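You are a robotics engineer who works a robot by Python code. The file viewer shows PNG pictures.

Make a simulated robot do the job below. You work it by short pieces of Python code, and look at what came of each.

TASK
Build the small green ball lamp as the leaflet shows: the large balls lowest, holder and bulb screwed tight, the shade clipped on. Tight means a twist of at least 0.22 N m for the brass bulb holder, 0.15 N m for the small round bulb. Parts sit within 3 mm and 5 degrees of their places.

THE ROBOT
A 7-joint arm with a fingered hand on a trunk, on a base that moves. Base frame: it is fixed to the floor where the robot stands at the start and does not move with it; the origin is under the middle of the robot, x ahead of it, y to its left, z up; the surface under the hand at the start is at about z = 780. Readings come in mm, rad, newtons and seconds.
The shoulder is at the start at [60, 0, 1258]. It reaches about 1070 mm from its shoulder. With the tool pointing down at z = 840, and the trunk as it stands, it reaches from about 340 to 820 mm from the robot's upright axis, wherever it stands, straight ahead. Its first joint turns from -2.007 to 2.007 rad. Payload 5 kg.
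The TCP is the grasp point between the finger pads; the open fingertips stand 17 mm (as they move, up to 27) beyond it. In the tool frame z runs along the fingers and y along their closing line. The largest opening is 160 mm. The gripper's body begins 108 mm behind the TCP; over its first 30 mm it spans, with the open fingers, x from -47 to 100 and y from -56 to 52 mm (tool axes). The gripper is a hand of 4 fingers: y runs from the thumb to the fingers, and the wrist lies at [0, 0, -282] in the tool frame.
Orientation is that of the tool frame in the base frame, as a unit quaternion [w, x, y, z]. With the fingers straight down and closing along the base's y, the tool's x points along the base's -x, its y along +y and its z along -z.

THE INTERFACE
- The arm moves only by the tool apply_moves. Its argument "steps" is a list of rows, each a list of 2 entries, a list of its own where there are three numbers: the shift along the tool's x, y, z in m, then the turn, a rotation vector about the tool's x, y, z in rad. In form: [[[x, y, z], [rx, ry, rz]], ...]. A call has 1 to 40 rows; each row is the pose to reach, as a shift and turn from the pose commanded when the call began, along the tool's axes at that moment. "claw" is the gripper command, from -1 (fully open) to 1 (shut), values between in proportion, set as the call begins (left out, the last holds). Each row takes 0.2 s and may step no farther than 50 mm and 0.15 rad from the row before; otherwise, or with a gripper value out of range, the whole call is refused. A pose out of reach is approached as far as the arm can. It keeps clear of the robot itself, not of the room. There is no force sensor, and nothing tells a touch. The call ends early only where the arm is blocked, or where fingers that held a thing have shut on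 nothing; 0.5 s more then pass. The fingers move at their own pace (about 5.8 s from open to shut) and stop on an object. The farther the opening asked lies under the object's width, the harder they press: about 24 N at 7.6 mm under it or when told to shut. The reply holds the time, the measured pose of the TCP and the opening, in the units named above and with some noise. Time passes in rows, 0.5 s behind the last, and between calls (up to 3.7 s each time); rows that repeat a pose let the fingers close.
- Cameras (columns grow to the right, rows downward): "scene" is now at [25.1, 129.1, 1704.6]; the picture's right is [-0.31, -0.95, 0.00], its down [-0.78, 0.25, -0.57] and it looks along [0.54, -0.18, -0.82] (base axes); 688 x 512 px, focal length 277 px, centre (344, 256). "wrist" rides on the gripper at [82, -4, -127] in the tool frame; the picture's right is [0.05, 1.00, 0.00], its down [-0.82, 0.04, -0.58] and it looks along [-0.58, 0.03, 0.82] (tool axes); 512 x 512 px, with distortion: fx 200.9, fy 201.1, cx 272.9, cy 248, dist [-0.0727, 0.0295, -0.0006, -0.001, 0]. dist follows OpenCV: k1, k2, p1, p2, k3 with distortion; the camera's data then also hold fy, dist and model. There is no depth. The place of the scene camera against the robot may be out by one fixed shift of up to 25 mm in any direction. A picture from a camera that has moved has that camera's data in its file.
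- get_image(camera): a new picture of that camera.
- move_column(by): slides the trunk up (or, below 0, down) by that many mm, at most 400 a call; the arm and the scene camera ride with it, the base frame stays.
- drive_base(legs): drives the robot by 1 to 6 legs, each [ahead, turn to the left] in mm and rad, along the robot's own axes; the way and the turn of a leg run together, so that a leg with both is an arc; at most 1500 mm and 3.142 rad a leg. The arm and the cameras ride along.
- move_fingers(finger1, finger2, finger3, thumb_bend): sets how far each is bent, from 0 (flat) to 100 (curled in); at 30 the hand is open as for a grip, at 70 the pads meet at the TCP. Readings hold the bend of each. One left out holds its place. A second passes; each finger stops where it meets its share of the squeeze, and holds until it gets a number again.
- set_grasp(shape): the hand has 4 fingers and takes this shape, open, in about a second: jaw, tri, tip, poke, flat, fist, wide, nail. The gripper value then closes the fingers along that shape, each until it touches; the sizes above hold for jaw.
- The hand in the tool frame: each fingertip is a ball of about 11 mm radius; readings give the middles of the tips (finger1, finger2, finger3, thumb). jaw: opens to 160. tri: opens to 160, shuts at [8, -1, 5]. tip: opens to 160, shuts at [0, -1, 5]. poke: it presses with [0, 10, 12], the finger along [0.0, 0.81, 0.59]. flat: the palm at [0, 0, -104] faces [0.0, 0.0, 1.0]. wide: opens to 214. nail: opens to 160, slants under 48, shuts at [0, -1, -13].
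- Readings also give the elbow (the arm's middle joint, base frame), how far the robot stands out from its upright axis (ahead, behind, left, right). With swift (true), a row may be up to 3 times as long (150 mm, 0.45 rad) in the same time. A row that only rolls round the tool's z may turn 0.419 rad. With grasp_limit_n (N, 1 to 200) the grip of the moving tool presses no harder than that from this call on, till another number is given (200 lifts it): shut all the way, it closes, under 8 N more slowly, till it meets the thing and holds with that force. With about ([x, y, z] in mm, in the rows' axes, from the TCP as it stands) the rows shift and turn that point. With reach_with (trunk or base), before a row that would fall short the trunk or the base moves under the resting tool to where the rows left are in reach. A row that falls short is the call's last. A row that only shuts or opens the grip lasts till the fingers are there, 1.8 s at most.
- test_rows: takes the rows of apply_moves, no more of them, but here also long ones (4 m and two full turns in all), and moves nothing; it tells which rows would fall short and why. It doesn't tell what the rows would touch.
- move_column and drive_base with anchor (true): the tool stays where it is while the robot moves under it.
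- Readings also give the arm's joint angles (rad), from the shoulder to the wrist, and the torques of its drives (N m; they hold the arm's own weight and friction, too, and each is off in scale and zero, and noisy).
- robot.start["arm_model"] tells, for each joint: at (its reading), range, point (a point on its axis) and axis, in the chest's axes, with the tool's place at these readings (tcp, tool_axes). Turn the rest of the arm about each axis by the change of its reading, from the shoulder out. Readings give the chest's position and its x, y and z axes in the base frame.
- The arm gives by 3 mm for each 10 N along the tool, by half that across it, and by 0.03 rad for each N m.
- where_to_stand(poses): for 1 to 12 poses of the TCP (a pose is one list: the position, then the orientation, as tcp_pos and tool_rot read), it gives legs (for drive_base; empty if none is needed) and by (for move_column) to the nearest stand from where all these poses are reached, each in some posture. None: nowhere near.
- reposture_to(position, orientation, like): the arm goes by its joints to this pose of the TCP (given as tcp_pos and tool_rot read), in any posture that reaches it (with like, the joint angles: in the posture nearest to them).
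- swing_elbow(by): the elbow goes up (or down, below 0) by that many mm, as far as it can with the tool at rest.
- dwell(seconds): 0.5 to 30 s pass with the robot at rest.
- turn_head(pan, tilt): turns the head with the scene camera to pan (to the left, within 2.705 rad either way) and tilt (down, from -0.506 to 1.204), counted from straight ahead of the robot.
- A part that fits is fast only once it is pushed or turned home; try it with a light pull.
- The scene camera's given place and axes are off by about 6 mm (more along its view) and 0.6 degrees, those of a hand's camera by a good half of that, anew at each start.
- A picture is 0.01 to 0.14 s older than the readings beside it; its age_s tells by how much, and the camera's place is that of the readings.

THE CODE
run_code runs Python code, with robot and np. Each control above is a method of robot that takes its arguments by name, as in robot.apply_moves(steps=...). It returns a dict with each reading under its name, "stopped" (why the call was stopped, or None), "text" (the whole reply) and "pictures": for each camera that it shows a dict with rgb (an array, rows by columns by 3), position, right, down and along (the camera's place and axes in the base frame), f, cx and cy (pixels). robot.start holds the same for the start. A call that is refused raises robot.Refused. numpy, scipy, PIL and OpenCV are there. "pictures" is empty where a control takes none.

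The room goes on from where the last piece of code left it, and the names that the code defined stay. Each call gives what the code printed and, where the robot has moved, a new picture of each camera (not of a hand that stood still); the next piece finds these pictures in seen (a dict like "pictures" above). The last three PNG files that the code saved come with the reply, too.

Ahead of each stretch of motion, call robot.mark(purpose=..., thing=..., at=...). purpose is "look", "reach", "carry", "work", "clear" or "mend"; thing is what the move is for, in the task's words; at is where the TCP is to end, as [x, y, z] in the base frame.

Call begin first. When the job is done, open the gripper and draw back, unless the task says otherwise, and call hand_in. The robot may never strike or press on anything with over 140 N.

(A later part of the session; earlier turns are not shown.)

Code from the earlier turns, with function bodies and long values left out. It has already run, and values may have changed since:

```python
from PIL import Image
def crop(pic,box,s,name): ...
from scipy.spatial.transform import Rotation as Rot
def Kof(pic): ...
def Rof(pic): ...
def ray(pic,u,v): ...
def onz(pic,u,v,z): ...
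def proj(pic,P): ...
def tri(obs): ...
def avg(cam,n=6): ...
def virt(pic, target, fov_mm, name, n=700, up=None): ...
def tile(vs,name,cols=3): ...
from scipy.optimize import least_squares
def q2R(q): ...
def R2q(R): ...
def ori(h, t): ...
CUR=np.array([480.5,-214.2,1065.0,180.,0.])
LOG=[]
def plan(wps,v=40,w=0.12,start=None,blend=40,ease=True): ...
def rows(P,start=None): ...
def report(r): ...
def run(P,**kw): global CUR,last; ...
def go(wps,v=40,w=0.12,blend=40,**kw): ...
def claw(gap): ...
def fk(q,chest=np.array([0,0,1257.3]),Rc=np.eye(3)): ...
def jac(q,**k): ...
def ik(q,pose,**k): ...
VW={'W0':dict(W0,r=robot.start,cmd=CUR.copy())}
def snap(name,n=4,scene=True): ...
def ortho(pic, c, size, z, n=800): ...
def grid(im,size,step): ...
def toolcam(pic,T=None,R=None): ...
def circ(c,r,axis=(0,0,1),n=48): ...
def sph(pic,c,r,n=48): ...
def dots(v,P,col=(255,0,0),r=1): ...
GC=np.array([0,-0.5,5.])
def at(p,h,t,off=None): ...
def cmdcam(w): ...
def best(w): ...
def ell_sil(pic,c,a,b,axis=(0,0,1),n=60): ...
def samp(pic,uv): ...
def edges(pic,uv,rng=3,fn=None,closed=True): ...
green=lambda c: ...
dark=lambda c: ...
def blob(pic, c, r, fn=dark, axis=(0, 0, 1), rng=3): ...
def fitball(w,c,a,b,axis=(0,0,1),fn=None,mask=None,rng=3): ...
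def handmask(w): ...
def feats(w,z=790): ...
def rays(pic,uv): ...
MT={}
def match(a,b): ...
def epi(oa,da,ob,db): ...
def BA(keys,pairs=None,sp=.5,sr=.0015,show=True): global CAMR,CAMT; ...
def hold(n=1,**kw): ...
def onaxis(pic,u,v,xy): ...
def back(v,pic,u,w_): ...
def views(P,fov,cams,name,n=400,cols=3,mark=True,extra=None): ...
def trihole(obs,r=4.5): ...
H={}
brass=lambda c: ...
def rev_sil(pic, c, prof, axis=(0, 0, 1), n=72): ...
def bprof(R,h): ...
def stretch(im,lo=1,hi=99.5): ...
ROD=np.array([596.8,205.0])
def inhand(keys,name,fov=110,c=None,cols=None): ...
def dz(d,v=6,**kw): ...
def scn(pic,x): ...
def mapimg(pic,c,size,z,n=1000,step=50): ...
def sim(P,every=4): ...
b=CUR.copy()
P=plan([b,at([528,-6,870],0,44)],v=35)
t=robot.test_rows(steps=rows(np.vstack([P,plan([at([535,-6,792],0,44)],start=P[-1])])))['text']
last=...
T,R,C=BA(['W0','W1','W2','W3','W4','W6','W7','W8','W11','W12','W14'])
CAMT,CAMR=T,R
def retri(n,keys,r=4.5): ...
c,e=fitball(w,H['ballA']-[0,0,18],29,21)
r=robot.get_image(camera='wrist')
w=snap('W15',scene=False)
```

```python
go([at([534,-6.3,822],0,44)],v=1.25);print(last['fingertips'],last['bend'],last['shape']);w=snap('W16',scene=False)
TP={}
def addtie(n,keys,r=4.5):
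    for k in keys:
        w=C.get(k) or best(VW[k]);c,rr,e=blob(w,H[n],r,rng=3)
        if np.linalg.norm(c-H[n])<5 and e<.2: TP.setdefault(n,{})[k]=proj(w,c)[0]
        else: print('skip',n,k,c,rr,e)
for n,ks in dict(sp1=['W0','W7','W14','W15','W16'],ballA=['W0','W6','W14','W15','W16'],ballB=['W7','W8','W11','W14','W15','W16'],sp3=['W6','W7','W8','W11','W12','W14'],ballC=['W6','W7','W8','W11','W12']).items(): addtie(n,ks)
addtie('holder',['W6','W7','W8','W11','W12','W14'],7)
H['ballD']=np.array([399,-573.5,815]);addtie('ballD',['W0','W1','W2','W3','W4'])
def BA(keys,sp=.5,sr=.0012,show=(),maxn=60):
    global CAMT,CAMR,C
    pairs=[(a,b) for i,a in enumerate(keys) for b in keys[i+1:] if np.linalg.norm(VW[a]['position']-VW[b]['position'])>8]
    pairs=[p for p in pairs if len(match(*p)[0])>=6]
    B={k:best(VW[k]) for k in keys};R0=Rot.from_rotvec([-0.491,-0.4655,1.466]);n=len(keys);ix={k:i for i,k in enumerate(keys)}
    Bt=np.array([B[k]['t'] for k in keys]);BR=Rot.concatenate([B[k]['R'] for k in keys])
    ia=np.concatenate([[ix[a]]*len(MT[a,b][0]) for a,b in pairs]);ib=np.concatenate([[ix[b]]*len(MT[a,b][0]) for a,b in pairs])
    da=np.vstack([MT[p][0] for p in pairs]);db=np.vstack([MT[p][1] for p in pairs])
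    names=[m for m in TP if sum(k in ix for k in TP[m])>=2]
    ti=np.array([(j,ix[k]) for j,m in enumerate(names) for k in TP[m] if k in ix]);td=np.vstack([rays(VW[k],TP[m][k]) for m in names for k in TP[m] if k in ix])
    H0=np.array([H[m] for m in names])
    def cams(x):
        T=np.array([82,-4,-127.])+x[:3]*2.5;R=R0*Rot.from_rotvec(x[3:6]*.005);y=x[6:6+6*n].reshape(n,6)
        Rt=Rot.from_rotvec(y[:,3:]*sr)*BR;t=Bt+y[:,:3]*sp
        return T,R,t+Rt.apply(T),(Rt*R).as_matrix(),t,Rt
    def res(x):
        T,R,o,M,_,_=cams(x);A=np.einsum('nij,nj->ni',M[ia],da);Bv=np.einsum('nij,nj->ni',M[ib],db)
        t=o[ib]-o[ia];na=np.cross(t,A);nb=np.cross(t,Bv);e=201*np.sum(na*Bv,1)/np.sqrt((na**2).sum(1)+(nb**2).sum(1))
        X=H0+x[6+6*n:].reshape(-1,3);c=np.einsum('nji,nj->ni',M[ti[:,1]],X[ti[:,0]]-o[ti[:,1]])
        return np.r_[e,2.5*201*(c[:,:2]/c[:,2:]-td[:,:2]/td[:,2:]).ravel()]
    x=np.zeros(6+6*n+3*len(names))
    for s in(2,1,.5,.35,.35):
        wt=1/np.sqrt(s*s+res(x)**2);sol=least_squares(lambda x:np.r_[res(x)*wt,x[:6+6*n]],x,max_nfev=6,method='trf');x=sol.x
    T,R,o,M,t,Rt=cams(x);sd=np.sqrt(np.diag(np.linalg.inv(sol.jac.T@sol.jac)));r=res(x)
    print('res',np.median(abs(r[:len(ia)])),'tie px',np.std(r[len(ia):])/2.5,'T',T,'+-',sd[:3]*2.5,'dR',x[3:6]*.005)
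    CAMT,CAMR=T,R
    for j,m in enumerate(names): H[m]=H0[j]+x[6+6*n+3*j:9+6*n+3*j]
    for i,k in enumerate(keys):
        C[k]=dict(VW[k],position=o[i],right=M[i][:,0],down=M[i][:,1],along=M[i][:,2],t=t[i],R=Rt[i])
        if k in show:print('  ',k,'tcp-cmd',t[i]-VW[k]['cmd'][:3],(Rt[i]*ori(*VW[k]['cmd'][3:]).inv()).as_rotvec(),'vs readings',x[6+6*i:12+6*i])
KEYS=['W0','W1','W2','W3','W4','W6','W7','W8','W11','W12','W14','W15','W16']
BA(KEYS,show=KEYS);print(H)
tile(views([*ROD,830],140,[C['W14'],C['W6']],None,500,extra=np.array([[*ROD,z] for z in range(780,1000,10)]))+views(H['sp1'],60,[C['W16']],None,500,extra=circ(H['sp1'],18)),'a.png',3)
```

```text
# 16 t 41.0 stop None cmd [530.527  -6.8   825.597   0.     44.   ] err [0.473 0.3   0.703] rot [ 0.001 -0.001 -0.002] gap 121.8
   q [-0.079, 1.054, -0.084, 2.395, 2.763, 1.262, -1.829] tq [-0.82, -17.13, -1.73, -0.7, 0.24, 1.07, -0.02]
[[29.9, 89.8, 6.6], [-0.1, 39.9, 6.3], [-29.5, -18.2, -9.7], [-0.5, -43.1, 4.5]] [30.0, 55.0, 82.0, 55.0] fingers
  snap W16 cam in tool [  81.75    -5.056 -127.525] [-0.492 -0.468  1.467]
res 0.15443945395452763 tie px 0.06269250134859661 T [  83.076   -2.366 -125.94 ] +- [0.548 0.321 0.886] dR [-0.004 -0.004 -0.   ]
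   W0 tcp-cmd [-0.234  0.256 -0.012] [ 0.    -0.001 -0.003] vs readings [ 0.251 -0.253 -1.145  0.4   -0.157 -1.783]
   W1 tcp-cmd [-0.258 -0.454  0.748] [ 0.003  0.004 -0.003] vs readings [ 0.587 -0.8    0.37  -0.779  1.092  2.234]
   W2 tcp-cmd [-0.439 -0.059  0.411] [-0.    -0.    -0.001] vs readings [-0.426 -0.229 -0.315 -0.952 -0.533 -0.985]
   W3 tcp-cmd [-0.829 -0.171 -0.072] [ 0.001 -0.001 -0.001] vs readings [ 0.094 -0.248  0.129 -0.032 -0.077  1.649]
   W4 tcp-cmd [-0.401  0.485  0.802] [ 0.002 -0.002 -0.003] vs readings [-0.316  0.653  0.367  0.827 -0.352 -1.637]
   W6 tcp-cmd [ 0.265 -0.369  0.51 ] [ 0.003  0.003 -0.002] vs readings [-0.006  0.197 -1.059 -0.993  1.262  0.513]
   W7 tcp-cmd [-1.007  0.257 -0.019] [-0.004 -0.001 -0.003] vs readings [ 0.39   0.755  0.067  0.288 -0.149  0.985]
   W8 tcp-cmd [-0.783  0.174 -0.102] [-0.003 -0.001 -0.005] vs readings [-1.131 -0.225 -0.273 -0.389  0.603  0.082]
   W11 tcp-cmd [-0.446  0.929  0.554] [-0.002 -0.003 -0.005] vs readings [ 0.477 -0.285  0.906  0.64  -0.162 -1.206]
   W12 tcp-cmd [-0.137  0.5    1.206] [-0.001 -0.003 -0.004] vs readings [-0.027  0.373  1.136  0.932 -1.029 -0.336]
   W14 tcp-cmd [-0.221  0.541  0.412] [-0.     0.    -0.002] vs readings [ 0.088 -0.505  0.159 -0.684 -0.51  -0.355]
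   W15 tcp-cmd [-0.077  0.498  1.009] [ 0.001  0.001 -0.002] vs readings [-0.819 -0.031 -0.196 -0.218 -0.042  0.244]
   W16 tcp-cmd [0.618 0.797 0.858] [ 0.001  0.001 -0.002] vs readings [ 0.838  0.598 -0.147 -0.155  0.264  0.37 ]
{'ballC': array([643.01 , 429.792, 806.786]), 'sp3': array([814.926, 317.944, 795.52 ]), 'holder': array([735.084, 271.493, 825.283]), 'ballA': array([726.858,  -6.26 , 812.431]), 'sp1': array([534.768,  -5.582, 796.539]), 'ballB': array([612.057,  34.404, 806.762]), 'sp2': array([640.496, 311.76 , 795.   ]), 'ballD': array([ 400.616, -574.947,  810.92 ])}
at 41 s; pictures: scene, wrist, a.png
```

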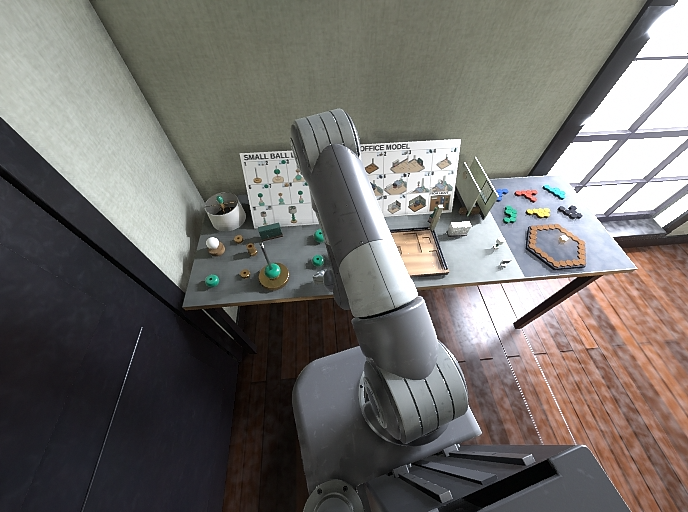

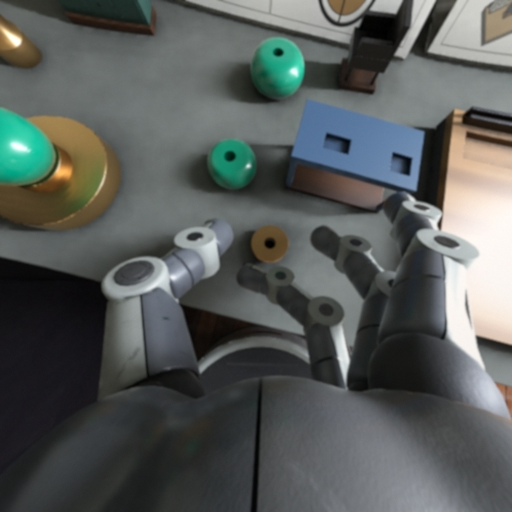

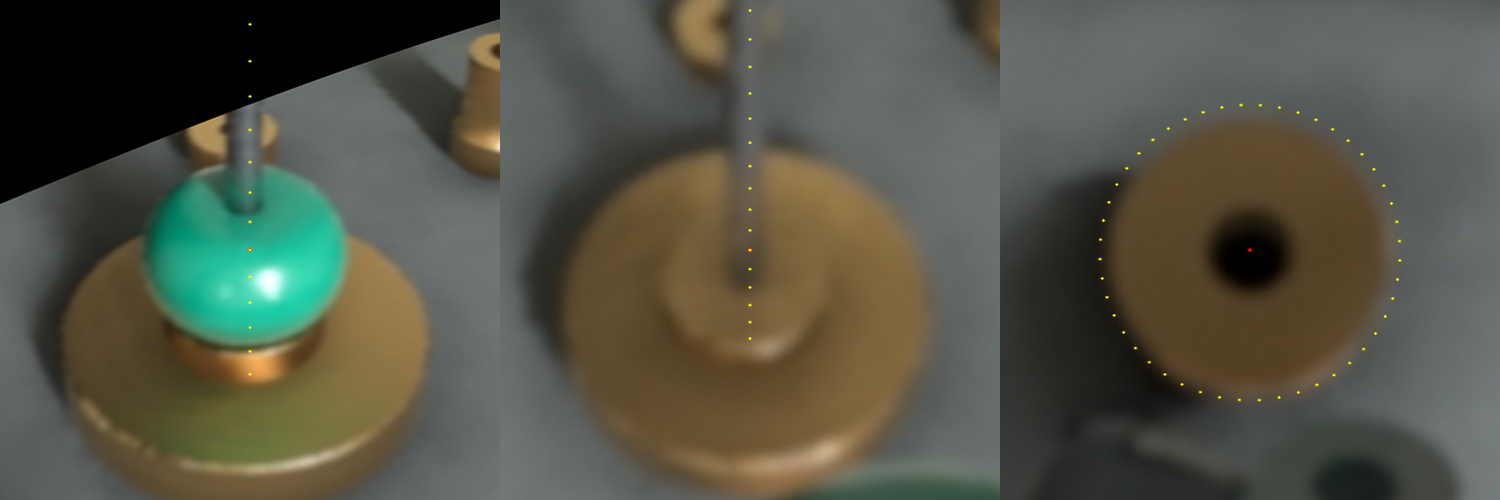

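```python
go([at([534.5,-6.6,812],0,44)],v=1.25);print(last['fingertips'],last['bend'],last['shape']);w=snap('W17',scene=False)
inhand(['W17'],'a.png',160,c=[-10,0,-10])
```

```text
# 17 t 43.5 stop None cmd [531.027  -7.1   815.597   0.     44.   ] err [-1.827  0.8    0.403] rot [ 0.001 -0.001 -0.002] gap 121.8
   q [-0.07, 1.082, -0.077, 2.379, 2.758, 1.278, -1.84] tq [-0.65, -16.17, -2.28, -0.76, 0.14, 1.3, 0.02]
[[29.9, 89.8, 6.6], [-0.1, 39.9, 6.3], [-30.1, -25.2, -25.4], [-0.5, -43.1, 4.5]] [30.0, 55.0, 89.0, 55.0] fingers
  snap W17 cam in tool [  83.535   -3.96  -126.635] [-0.492 -0.468  1.466]
at 44 s; pictures: scene, wrist, a.png
```

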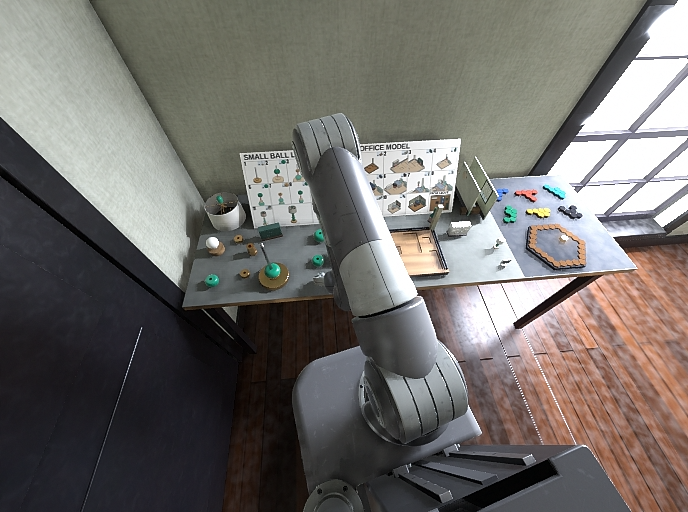

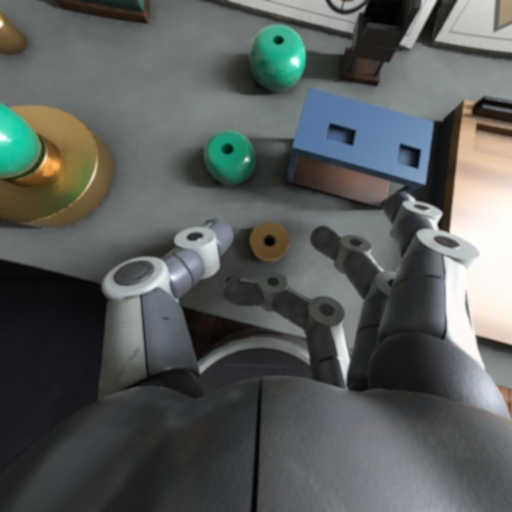

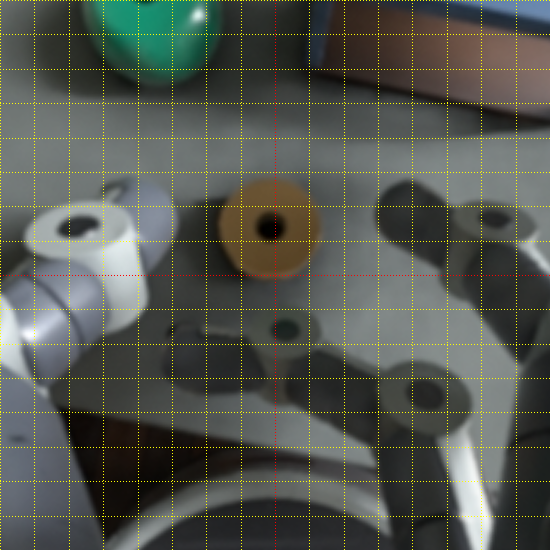

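```python
def fingers(**k):
    global last
    last=robot.move_fingers(**k);print('t',last['t'],last['stopped'],last['fingertips'],last['bend'])
fingers(finger2=58,thumb_bend=58)
```

```text
t 44.8 None [[29.9, 89.8, 6.6], [0.8, 37.2, 6.1], [-29.7, -26.3, -34.5], [0.6, -39.7, 3.8]] [30.0, 57.0, 92.0, 57.0]
at 45 s; pictures: scene, wrist
```

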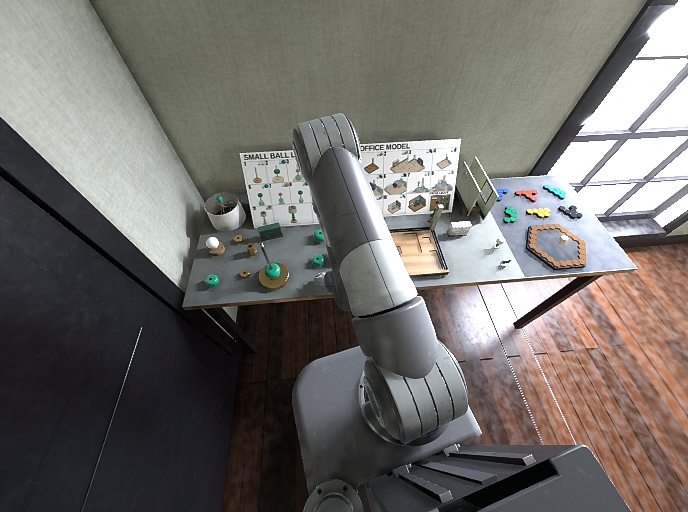

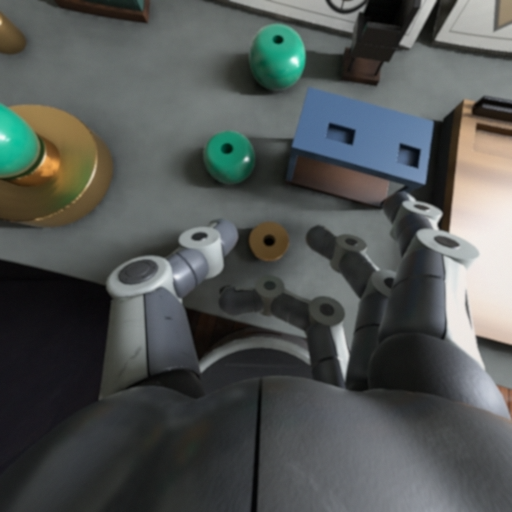

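```python
go([at([534.8,-6.2,791.3],0,44)],v=8);print(last['fingertips']);snap('W18',scene=False)
fingers(finger2=70,thumb_bend=70)
snap('W19',scene=False);inhand(['W18','W19'],'a.png',110)
```

```text
# 18 t 46.3 stop None cmd [531.327  -6.7   794.897   0.     44.   ] err [-0.527  0.2    2.303] rot [ 0.009 -0.005 -0.001] gap 117.5
   q [-0.072, 1.141, -0.079, 2.34, 2.742, 1.307, -1.838] tq [0.52, -14.2, -2.16, 0.11, 0.24, -0.06, -0.11]
[[29.9, 89.8, 6.6], [0.8, 37.2, 6.1], [-30.5, -26.3, -46.1], [0.6, -39.7, 3.8]]
  snap W18 cam in tool [  83.231   -4.804 -126.082] [-0.492 -0.466  1.466]
t 47.5 None [[29.9, 89.8, 6.6], [-0.3, 33.2, 7.9], [-30.3, -25.3, -52.2], [-0.3, -36.9, 5.4]] [30.0, 58.0, 100.0, 60.0]
  snap W19 cam in tool [  82.602   -5.257 -126.57 ] [-0.491 -0.467  1.464]
at 48 s; pictures: scene, wrist, a.png
```

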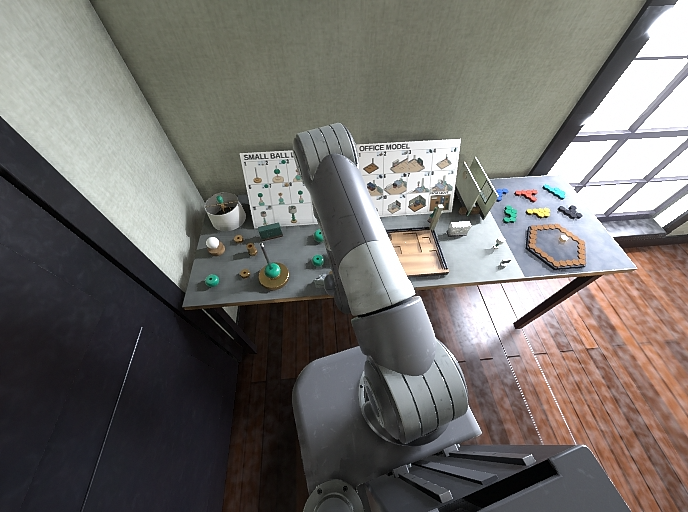

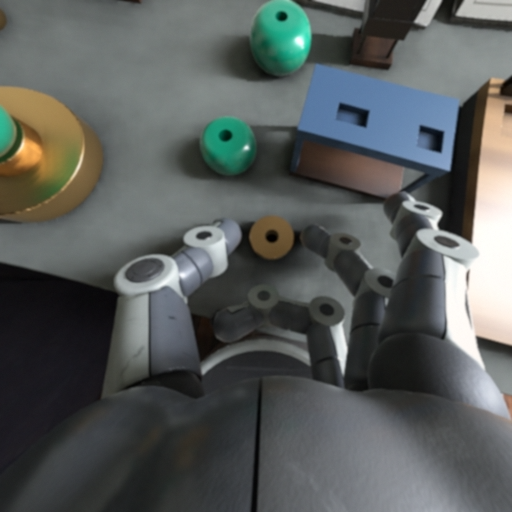

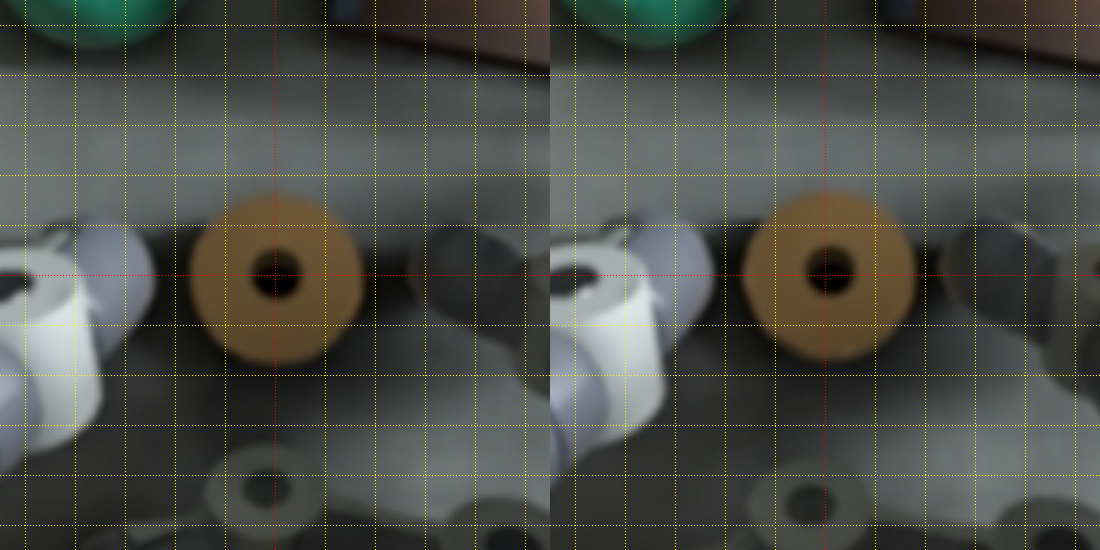

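```python
print(last['joint torques'],last['tcp_pos'])
b=CUR.copy();b[2]+=2.0;run(np.array([b]*4));print(last['fingertips'],last['bend'])
snap('W20',scene=False);inhand(['W19','W20'],'a.png',110)
```

```text
[-0.62, -13.17, -2.75, -0.56, 0.63, -0.2, -0.2] [529.8, -5.7, 798.8]
# 19 t 48.5 stop None cmd [531.327  -6.7   796.897   0.     44.   ] err [-1.127  1.4    2.303] rot [ 0.012 -0.001  0.003] gap 115.3
   q [-0.072, 1.136, -0.079, 2.346, 2.737, 1.307, -1.836] tq [1.3, -14.47, -2.74, -0.92, 0.86, 0.37, -0.15]
[[29.9, 89.8, 6.6], [-0.2, 32.5, 7.6], [-30.3, -25.3, -52.2], [0.2, -35.8, 7.2]] [30.0, 59.0, 100.0, 61.0]
  snap W20 cam in tool [  81.938   -4.849 -127.979] [-0.492 -0.464  1.467]
at 49 s; pictures: scene, wrist, a.png
```

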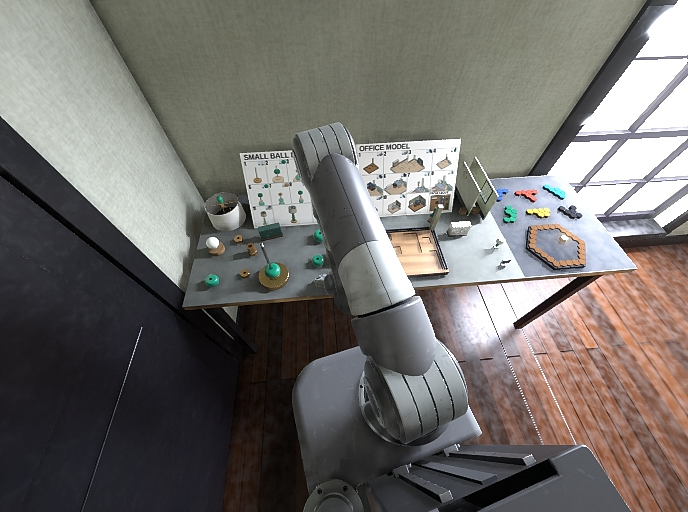

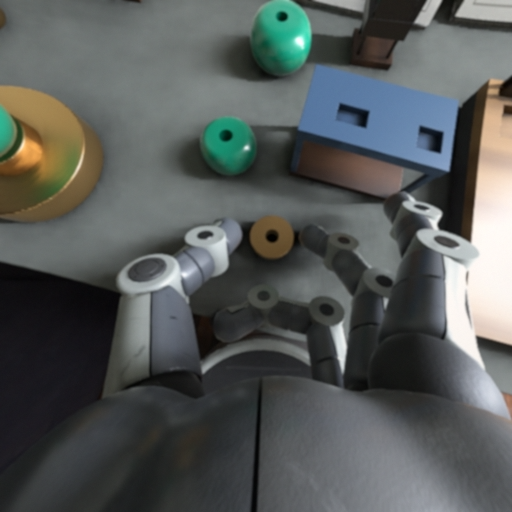

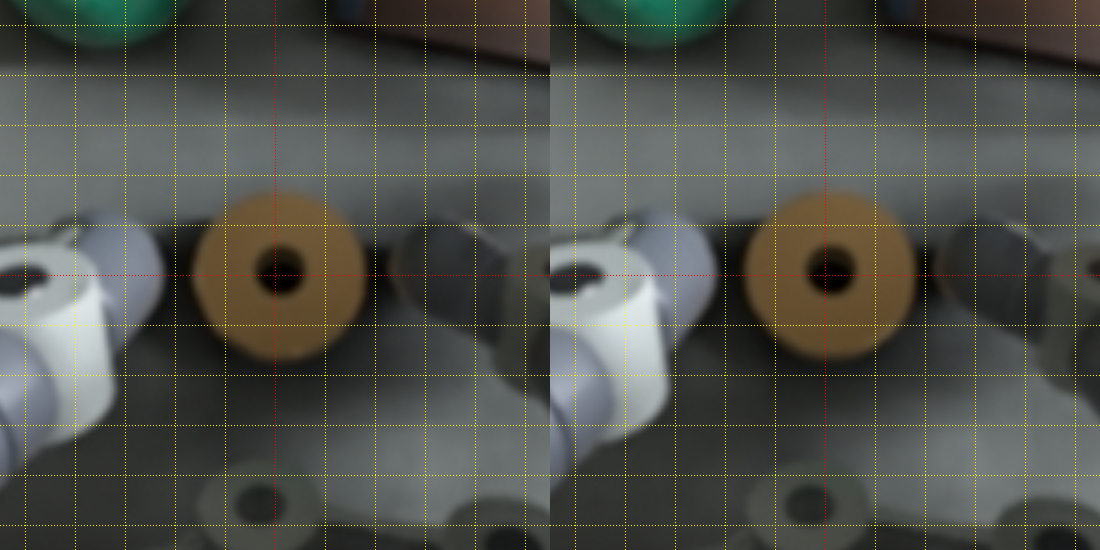

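```python
b=CUR.copy();b[2]+=3.0;b[0]-=2;run(np.array([b]*2));print(last['fingertips'],last['bend'])
snap('W21',scene=False);inhand(['W20','W21'],'a.png',110)
```

```text
# 20 t 49.4 stop None cmd [529.327  -6.7   799.897   0.     44.   ] err [0.473 0.5   0.703] rot [ 0.003  0.002 -0.001] gap 112.7
   q [-0.077, 1.131, -0.08, 2.351, 2.752, 1.302, -1.84] tq [-1.54, -16.19, -2.29, -0.43, 0.3, 0.95, -0.02]
[[29.9, 89.8, 6.6], [-0.2, 32.5, 7.6], [-30.3, -25.3, -52.2], [0.3, -33.9, 8.1]] [30.0, 59.0, 100.0, 63.0]
  snap W21 cam in tool [  81.502   -4.353 -126.953] [-0.49  -0.465  1.467]
at 49 s; pictures: scene, wrist, a.png
```

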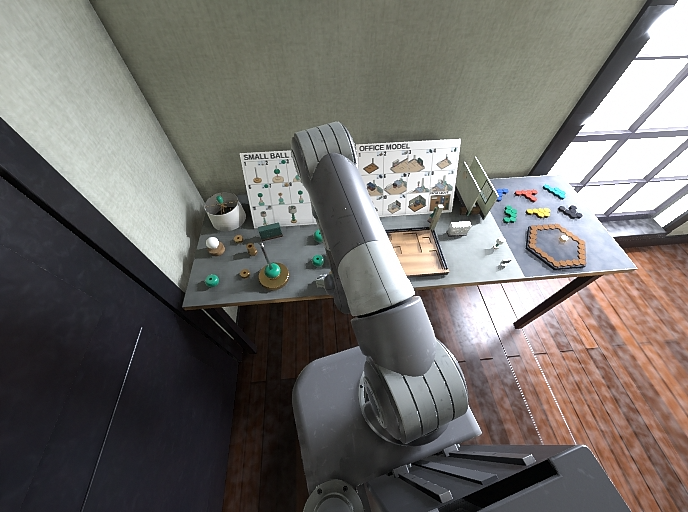

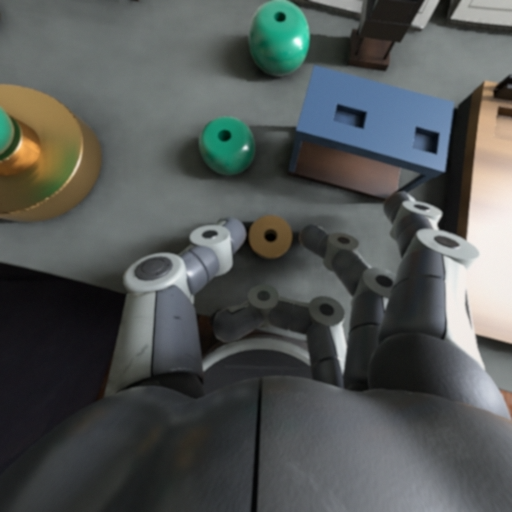

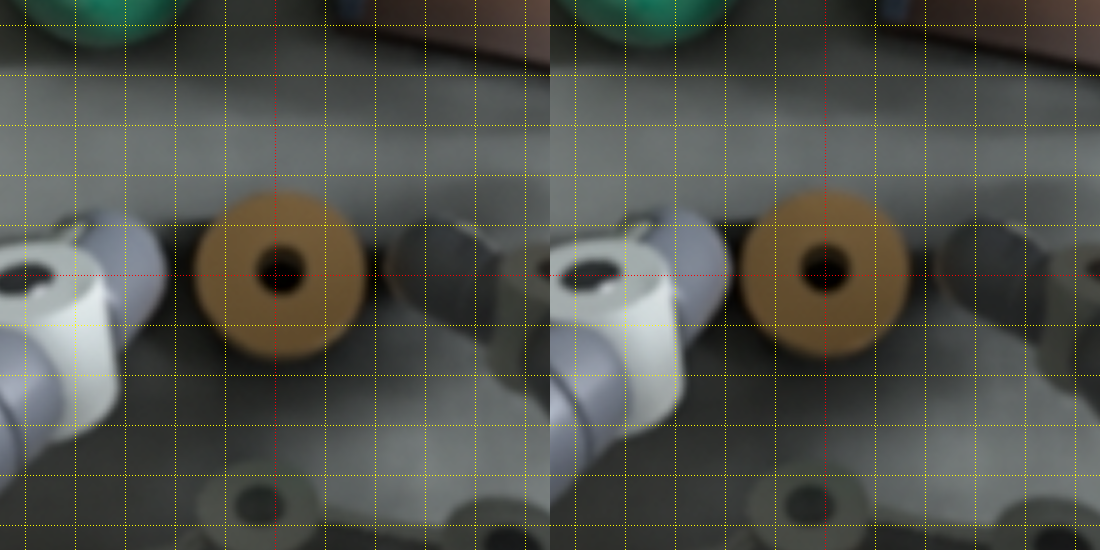

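```python
fingers(finger2=72,thumb_bend=72);print(last['joint torques'],last['tcp_pos'])
snap('W22',scene=False);inhand(['W21','W22'],'a.png',110)
```

```text
t 50.5 None [[29.9, 89.8, 6.6], [0.6, 31.9, 8.7], [-30.3, -25.3, -52.2], [-0.1, -21.1, 4.3]] [30.0, 59.0, 100.0, 66.0]
[-0.5, -16.06, -2.92, -0.44, 0.39, 0.97, -0.03] [529.9, -6.0, 800.6]
  snap W22 cam in tool [  82.003   -5.    -127.179] [-0.491 -0.465  1.468]
at 51 s; pictures: scene, wrist, a.png
```

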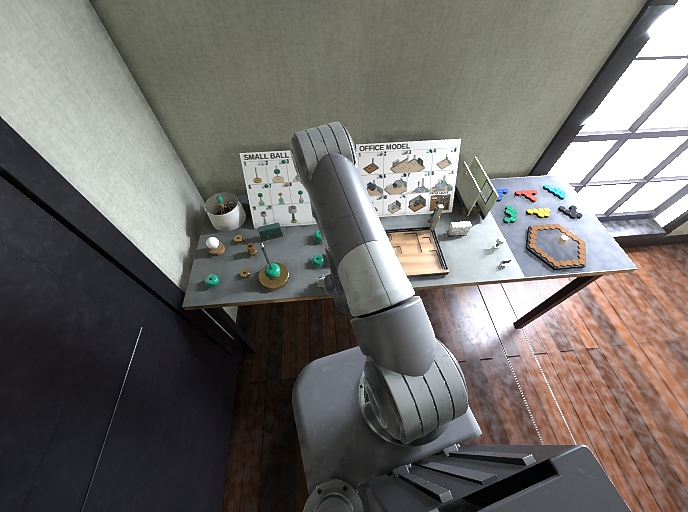

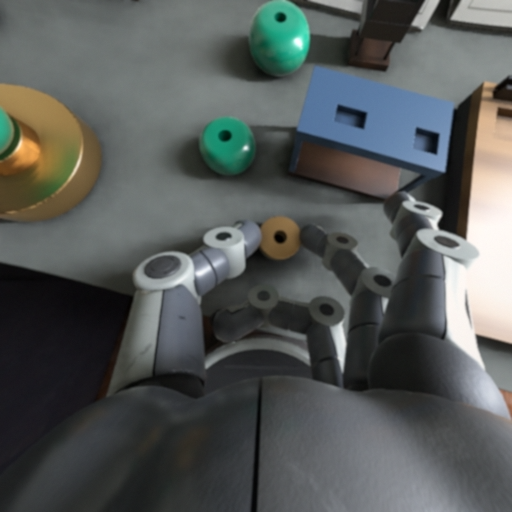

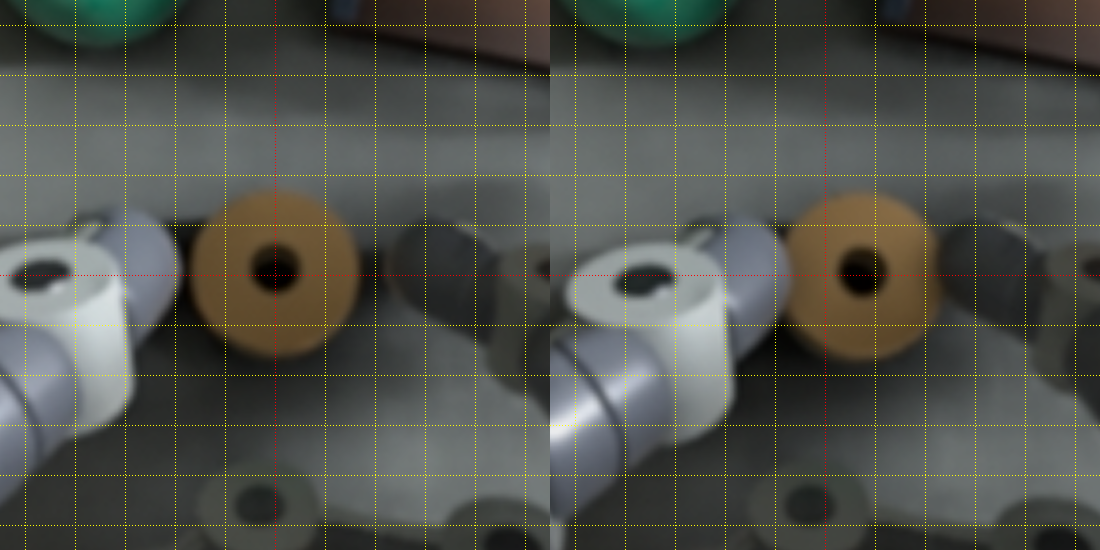

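```python
robot.mark(purpose='carry',thing='first brass spacer',at=[596,205,865])
dz(25,v=6);print(last['fingertips'],last['bend'])
snap('W23',scene=False);inhand(['W22','W23'],'a.png',90)
```

```text
# 21 t 52.3 stop None cmd [529.327  -6.7   824.897   0.     44.   ] err [1.173 0.4   0.003] rot [0.    0.002 0.   ] gap 99.8
   q [-0.07, 1.052, -0.075, 2.398, 2.763, 1.265, -1.84] tq [-0.17, -16.17, -2.77, -1.48, 0.07, 1.49, 0.09]
[[29.9, 89.8, 6.6], [0.0, 32.3, 8.3], [-30.3, -25.3, -52.2], [0.5, -19.4, 4.8]] [30.0, 59.0, 100.0, 67.0]
  snap W23 cam in tool [  82.131   -4.5   -127.889] [-0.491 -0.466  1.469]
at 52 s; pictures: scene, wrist, a.png
```

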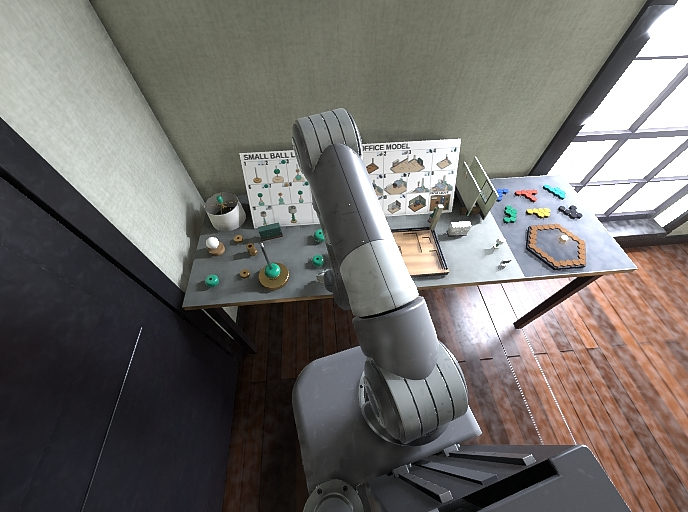

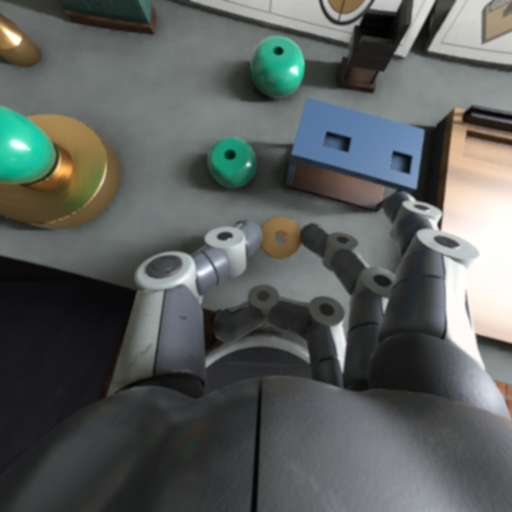

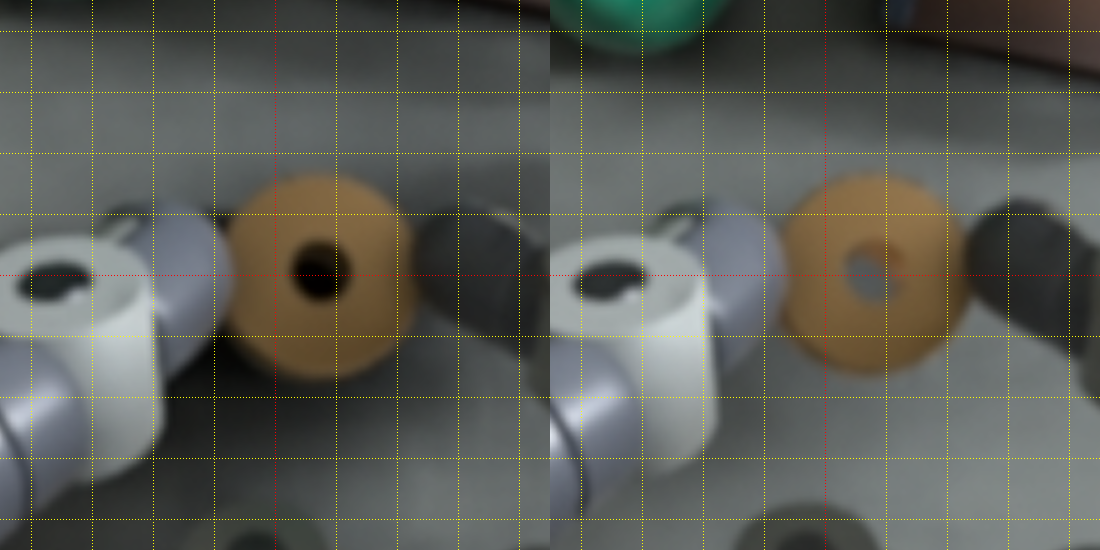

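```python
BA(KEYS+['W17','W22'],show=['W22'])
w=C['W11'];tp,rr,e=blob(w,[*ROD,998],4.5,lambda c:c[...,0],rng=3);print('tip in W11',tp,rr,e)
# rod edges in W12
def rodfit(keys,z0,z1,xy,r=5.,rng=4):
    xy=np.array(xy,float);x=np.r_[xy,r]
    def lines(w,x,zs):
        d=x[:2]-w['position'][:2];D=np.linalg.norm(d);d=d/D;nn=np.array([-d[1],d[0]]);s=x[2]/D
        return [proj(w,np.c_[np.tile(x[:2]+x[2]*(sg*nn*np.sqrt(1-s*s)-d*s),(len(zs),1)),zs]) for sg in(1,-1)]
    zs=np.linspace(z0,z1,40)
    for it in range(3):
        D=[(C[k],[edges(C[k],L,rng if it==0 else 2,closed=False) for L in lines(C[k],x,zs)]) for k in keys]
        s=least_squares(lambda x:np.concatenate([(np.sum((L-E)*N,1))[g>3] for w,ee in D for L,(E,N,g) in zip(lines(w,x,zs),ee)]),x,loss='cauchy',f_scale=.2);x=s.x
    return x,np.median(abs(s.fun))
print(rodfit(['W12'],865,960,[595.8,205.5]))
up44=ori(0,44).inv().apply([0,0,1])
w=C['W22'];c,rr,e=blob(w,onz(w,280,237,H['sp1'][2]),5);st=w['R'].inv().apply(c-w['t']);print('top in tool',st,rr)
vs=[]
for k in('W21','W22','W23'):
    tc=toolcam(VW[k]);c0=st if k!='W21' else st-[0,7,0]
    print(k,blob(tc,c0,16.5,brass,up44))
    v=virt(tc,c0,24,None,n=480,up=np.array([1.,0,0]));v['rgb']=(255*(stretch(v['rgb'],0,99)/255.)**.6).astype(np.uint8);dots(v,circ(c0,5,up44));dots(v,circ(c0-16*up44,5,up44),(0,255,0));vs.append(v)
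tile(vs,'a.png')
```

```text
res 0.18535214883289317 tie px 0.06338774188686169 T [  83.12    -2.414 -125.908] +- [0.538 0.306 0.853] dR [-0.004 -0.004 -0.   ]
   W22 tcp-cmd [0.105 1.171 0.967] [-0.     0.002 -0.001] vs readings [ 0.019 -0.063  0.052  0.023  0.116  0.129]
tip in W11 [597.101 206.285 998.   ] 5.0003795385522665 0.4033078328177071
(array([575.193, 169.388,   0.037]), np.float64(0.5613206756456623))
top in tool [0.055 7.132 6.183] 4.859062693677613
W21 (array([ 0.071, -0.536,  6.199]), np.float64(17.006578136196882), np.float64(0.19662489368151698))
W22 (array([-0.36 ,  6.639,  5.782]), np.float64(16.966348533949812), np.float64(0.17957707698764702))
W23 (array([-0.212,  7.056,  5.925]), np.float64(16.706426988889653), np.float64(0.3238030815631117))
at 52 s; pictures: a.png
```

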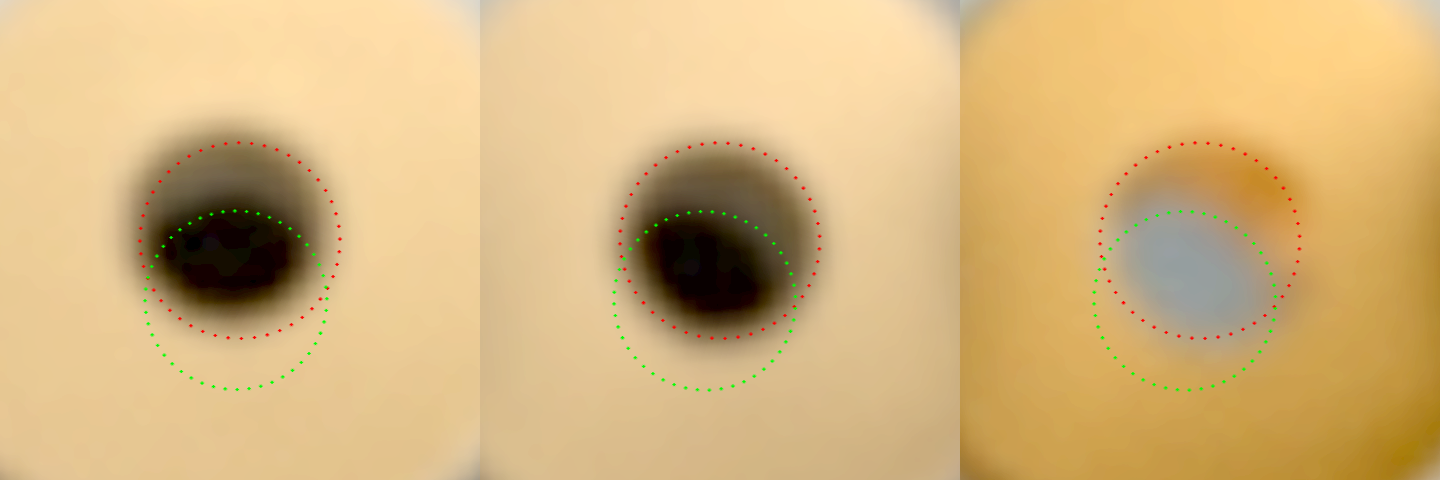

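```python
def ori(h,t,r=0.):
    return Rot.from_euler('z',h,degrees=True)*Rot.from_euler('x',r,degrees=True)*Rot.from_euler('y',-t,degrees=True)*Rot.from_matrix(np.diag([1.,-1,-1]))
def p6(p): p=np.array(p,float);return np.r_[p,0.] if len(p)==5 else p
CUR=p6(CUR)
def at(p,h,t,off=None,r=0.):
    off=GC if off is None else np.array(off,float)
    return np.r_[np.array(p,float)-ori(h,t,r).apply(off),h,t,r]
def plan(wps,v=40,w=0.12,start=None,blend=40,ease=True):
    s=CUR if start is None else p6(start)
    W=np.array([s]+[p6(p) for p in wps])
    def cost(a,b): return max(np.linalg.norm(a[:3]-b[:3])/v,np.radians(np.linalg.norm(a[3:]-b[3:]))/w,1e-6)
    pts=[W[0]]
    for i in range(1,len(W)-1):
        a,b,c=W[i-1],W[i],W[i+1]
        fa=min(.5,blend/max(np.linalg.norm((b-a)[:3]),1e-6));fc=min(.5,blend/max(np.linalg.norm((c-b)[:3]),1e-6))
        p0=b+(a-b)*fa;p1=b+(c-b)*fc
        for t in np.linspace(0,1,12): pts.append((1-t)**2*p0+2*t*(1-t)*b+t*t*p1)
    pts.append(W[-1]);pts=np.array(pts)
    c=np.r_[0,np.cumsum([cost(pts[i],pts[i+1]) for i in range(len(pts)-1)])];L=c[-1];n=1
    while True:
        sp=np.minimum(1,np.minimum(np.arange(1,n+1),np.arange(n,0,-1))/3.) if ease else np.ones(n)
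        if sp.sum()>=L: break
        n+=1
    ss=np.cumsum(sp)/sp.sum()*L
    return np.array([[np.interp(x,c,pts[:,k]) for k in range(6)] for x in ss])
def rows(P,start=None):
    s=CUR if start is None else p6(start);R0=ori(*s[3:])
    return [[(R0.inv().apply(p[:3]-s[:3])/1000).tolist(),(R0.inv()*ori(*p[3:])).as_rotvec().tolist()] for p in P]
def report(r):
    e=(q2R(r['tool_rot'])*ori(*CUR[3:]).inv()).as_rotvec()
    print('#',len(LOG)-1,'t',r['t'],'stop',r['stopped'],'cmd',CUR,'err',np.array(r['tcp_pos'])-CUR[:3],'rot',e,'gap',r['finger_gap'])
    print('   q',r['joint angles'],'tq',r['joint torques'],'\n   tips',r['fingertips'])
def ik(q,pose,**k):
    q=np.array(q,float);Rt=ori(*pose[3:])
    for it in range(30):
        p,R,_,_=fk(q,**k);e=np.r_[(pose[:3]-p)/1000,(Rt*Rot.from_matrix(R).inv()).as_rotvec()]
        if np.linalg.norm(e)<1e-5:break
        J=jac(q,**k);q+=J.T@np.linalg.solve(J@J.T+1e-4*np.eye(6),e)
    return q,np.linalg.norm(e)
ROD=np.array([596.0,205.6]);tip=np.r_[ROD,998]
vs=views(tip,30,[C['W6'],C['W7'],C['W8'],C['W11']],None,400,mark=False)+views([*ROD,880],60,[C['W12']],None,400,mark=False)+views([*ROD,850],60,[C['W14']],None,400,mark=False)
for v in vs:
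    v['rgb']=stretch(v['rgb'],1,99);dots(v,circ(tip,5),r=.8);dots(v,np.array([[*ROD,z] for z in range(840,1000,10)]),(255,255,0))
tile(vs,'a.png')
```

```text
at 52 s; pictures: a.png
```

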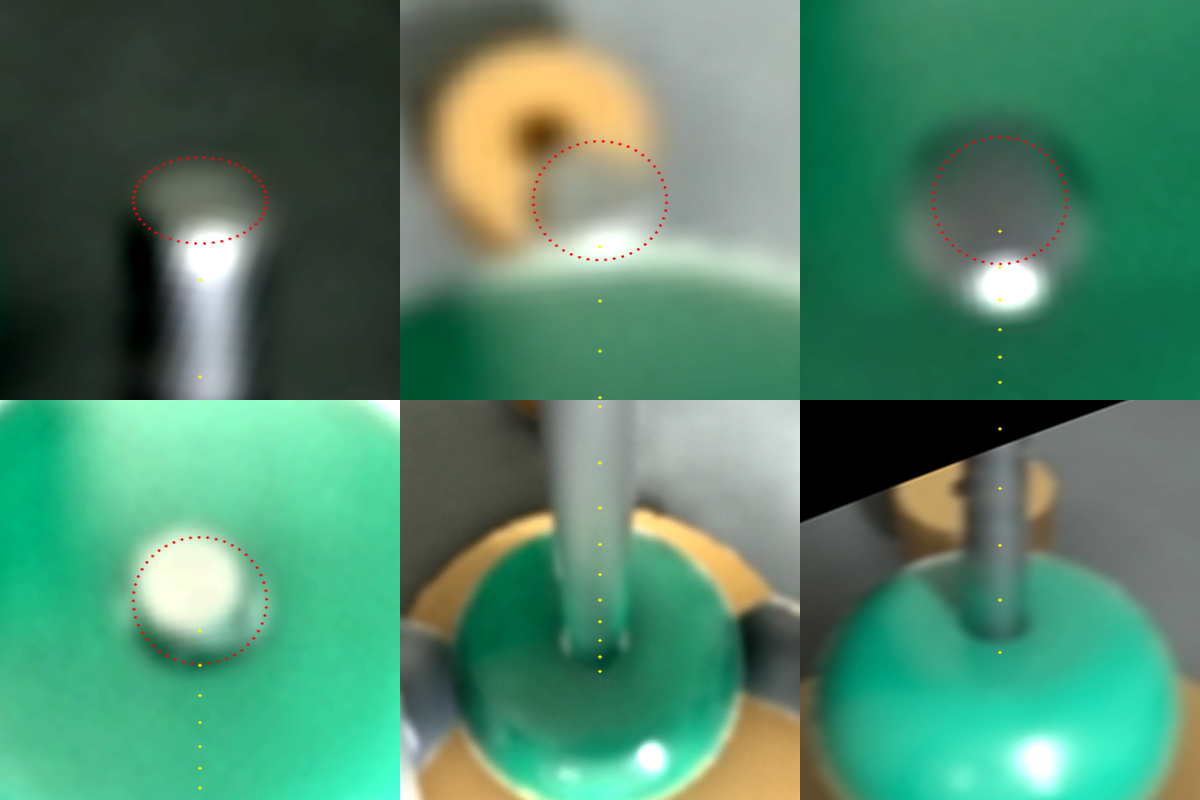

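```python
ROD=np.array([595.7,206.4]);tip=np.r_[ROD,998]
def hd(h): return np.array([np.cos(np.radians(h)),np.sin(np.radians(h)),0])
go([at([535,10,920],12,44,st),at(np.r_[ROD,1025]-35*hd(60),60,44,st,-4.5)],v=32,blend=60);snap('W24')
KEYS=['W0','W1','W2','W4','W6','W7','W8','W11','W12','W14','W16']
def reg(k,ties=(),keep=False,show=True):
    for n in ties: addtie(n,[k],7 if n=='holder' else 4.5)
    BA(KEYS+[k],show=[k] if show else [])
    if keep: KEYS.append(k)
    return C[k]
w=reg('W24',['ballC','sp3','holder','ballB'])
def tipview(w,top,hgt,name,fov=70,ax=None):
    topw=w['t']+w['R'].apply(top);ax=np.array([0,0,1.]) if ax is None else ax
    v=virt(w,tip,30,None,n=500);v['rgb']=stretch(v['rgb'],1,99);dots(v,circ(tip,4.5))
    u=virt(w,topw,fov,None,n=500,up=w['R'].apply([1,0,0]));u['rgb']=stretch(u['rgb'],1,99.8);dots(u,circ(topw,5));dots(u,circ(topw-ax*hgt,5),(0,255,0));dots(u,circ(tip,4.5),(255,255,0))
    tile([v,u],name,2);print('top',topw,'to rod',ROD-topw[:2])
tipview(w,st,16,'a.png',45)
```

```text
# 22 t 55.1 stop None cmd [ 569.575  176.063 1028.836   60.      44.      -4.5  ] err [ 0.125 -0.463  1.364] rot [-0.003  0.004 -0.002] gap 99.8
   q [0.047, 0.483, 0.094, 2.276, 1.6, 0.654, -1.307] tq [0.45, -15.37, -1.27, -5.57, 0.54, 1.35, 0.01] 
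   tips [[30.5, 91.2, 5.4], [0.0, 32.3, 8.3], [-30.3, -25.3, -52.2], [0.5, -19.4, 4.8]]
  snap W24 cam in tool [  82.014   -5.498 -125.323] [-0.49  -0.466  1.465]
res 0.16130841059417703 tie px 0.11302614503375011 T [  83.065   -2.444 -125.726] +- [0.561 0.346 0.919] dR [-0.004 -0.005 -0.   ]
   W24 tcp-cmd [-0.589 -0.094  0.212] [-0.004  0.004 -0.   ] vs readings [-0.486 -1.171 -0.891 -0.385  0.239  0.278]
top [ 577.594  175.978 1025.174] to rod [18.106 30.422]
at 55 s; pictures: scene, wrist, a.png
```

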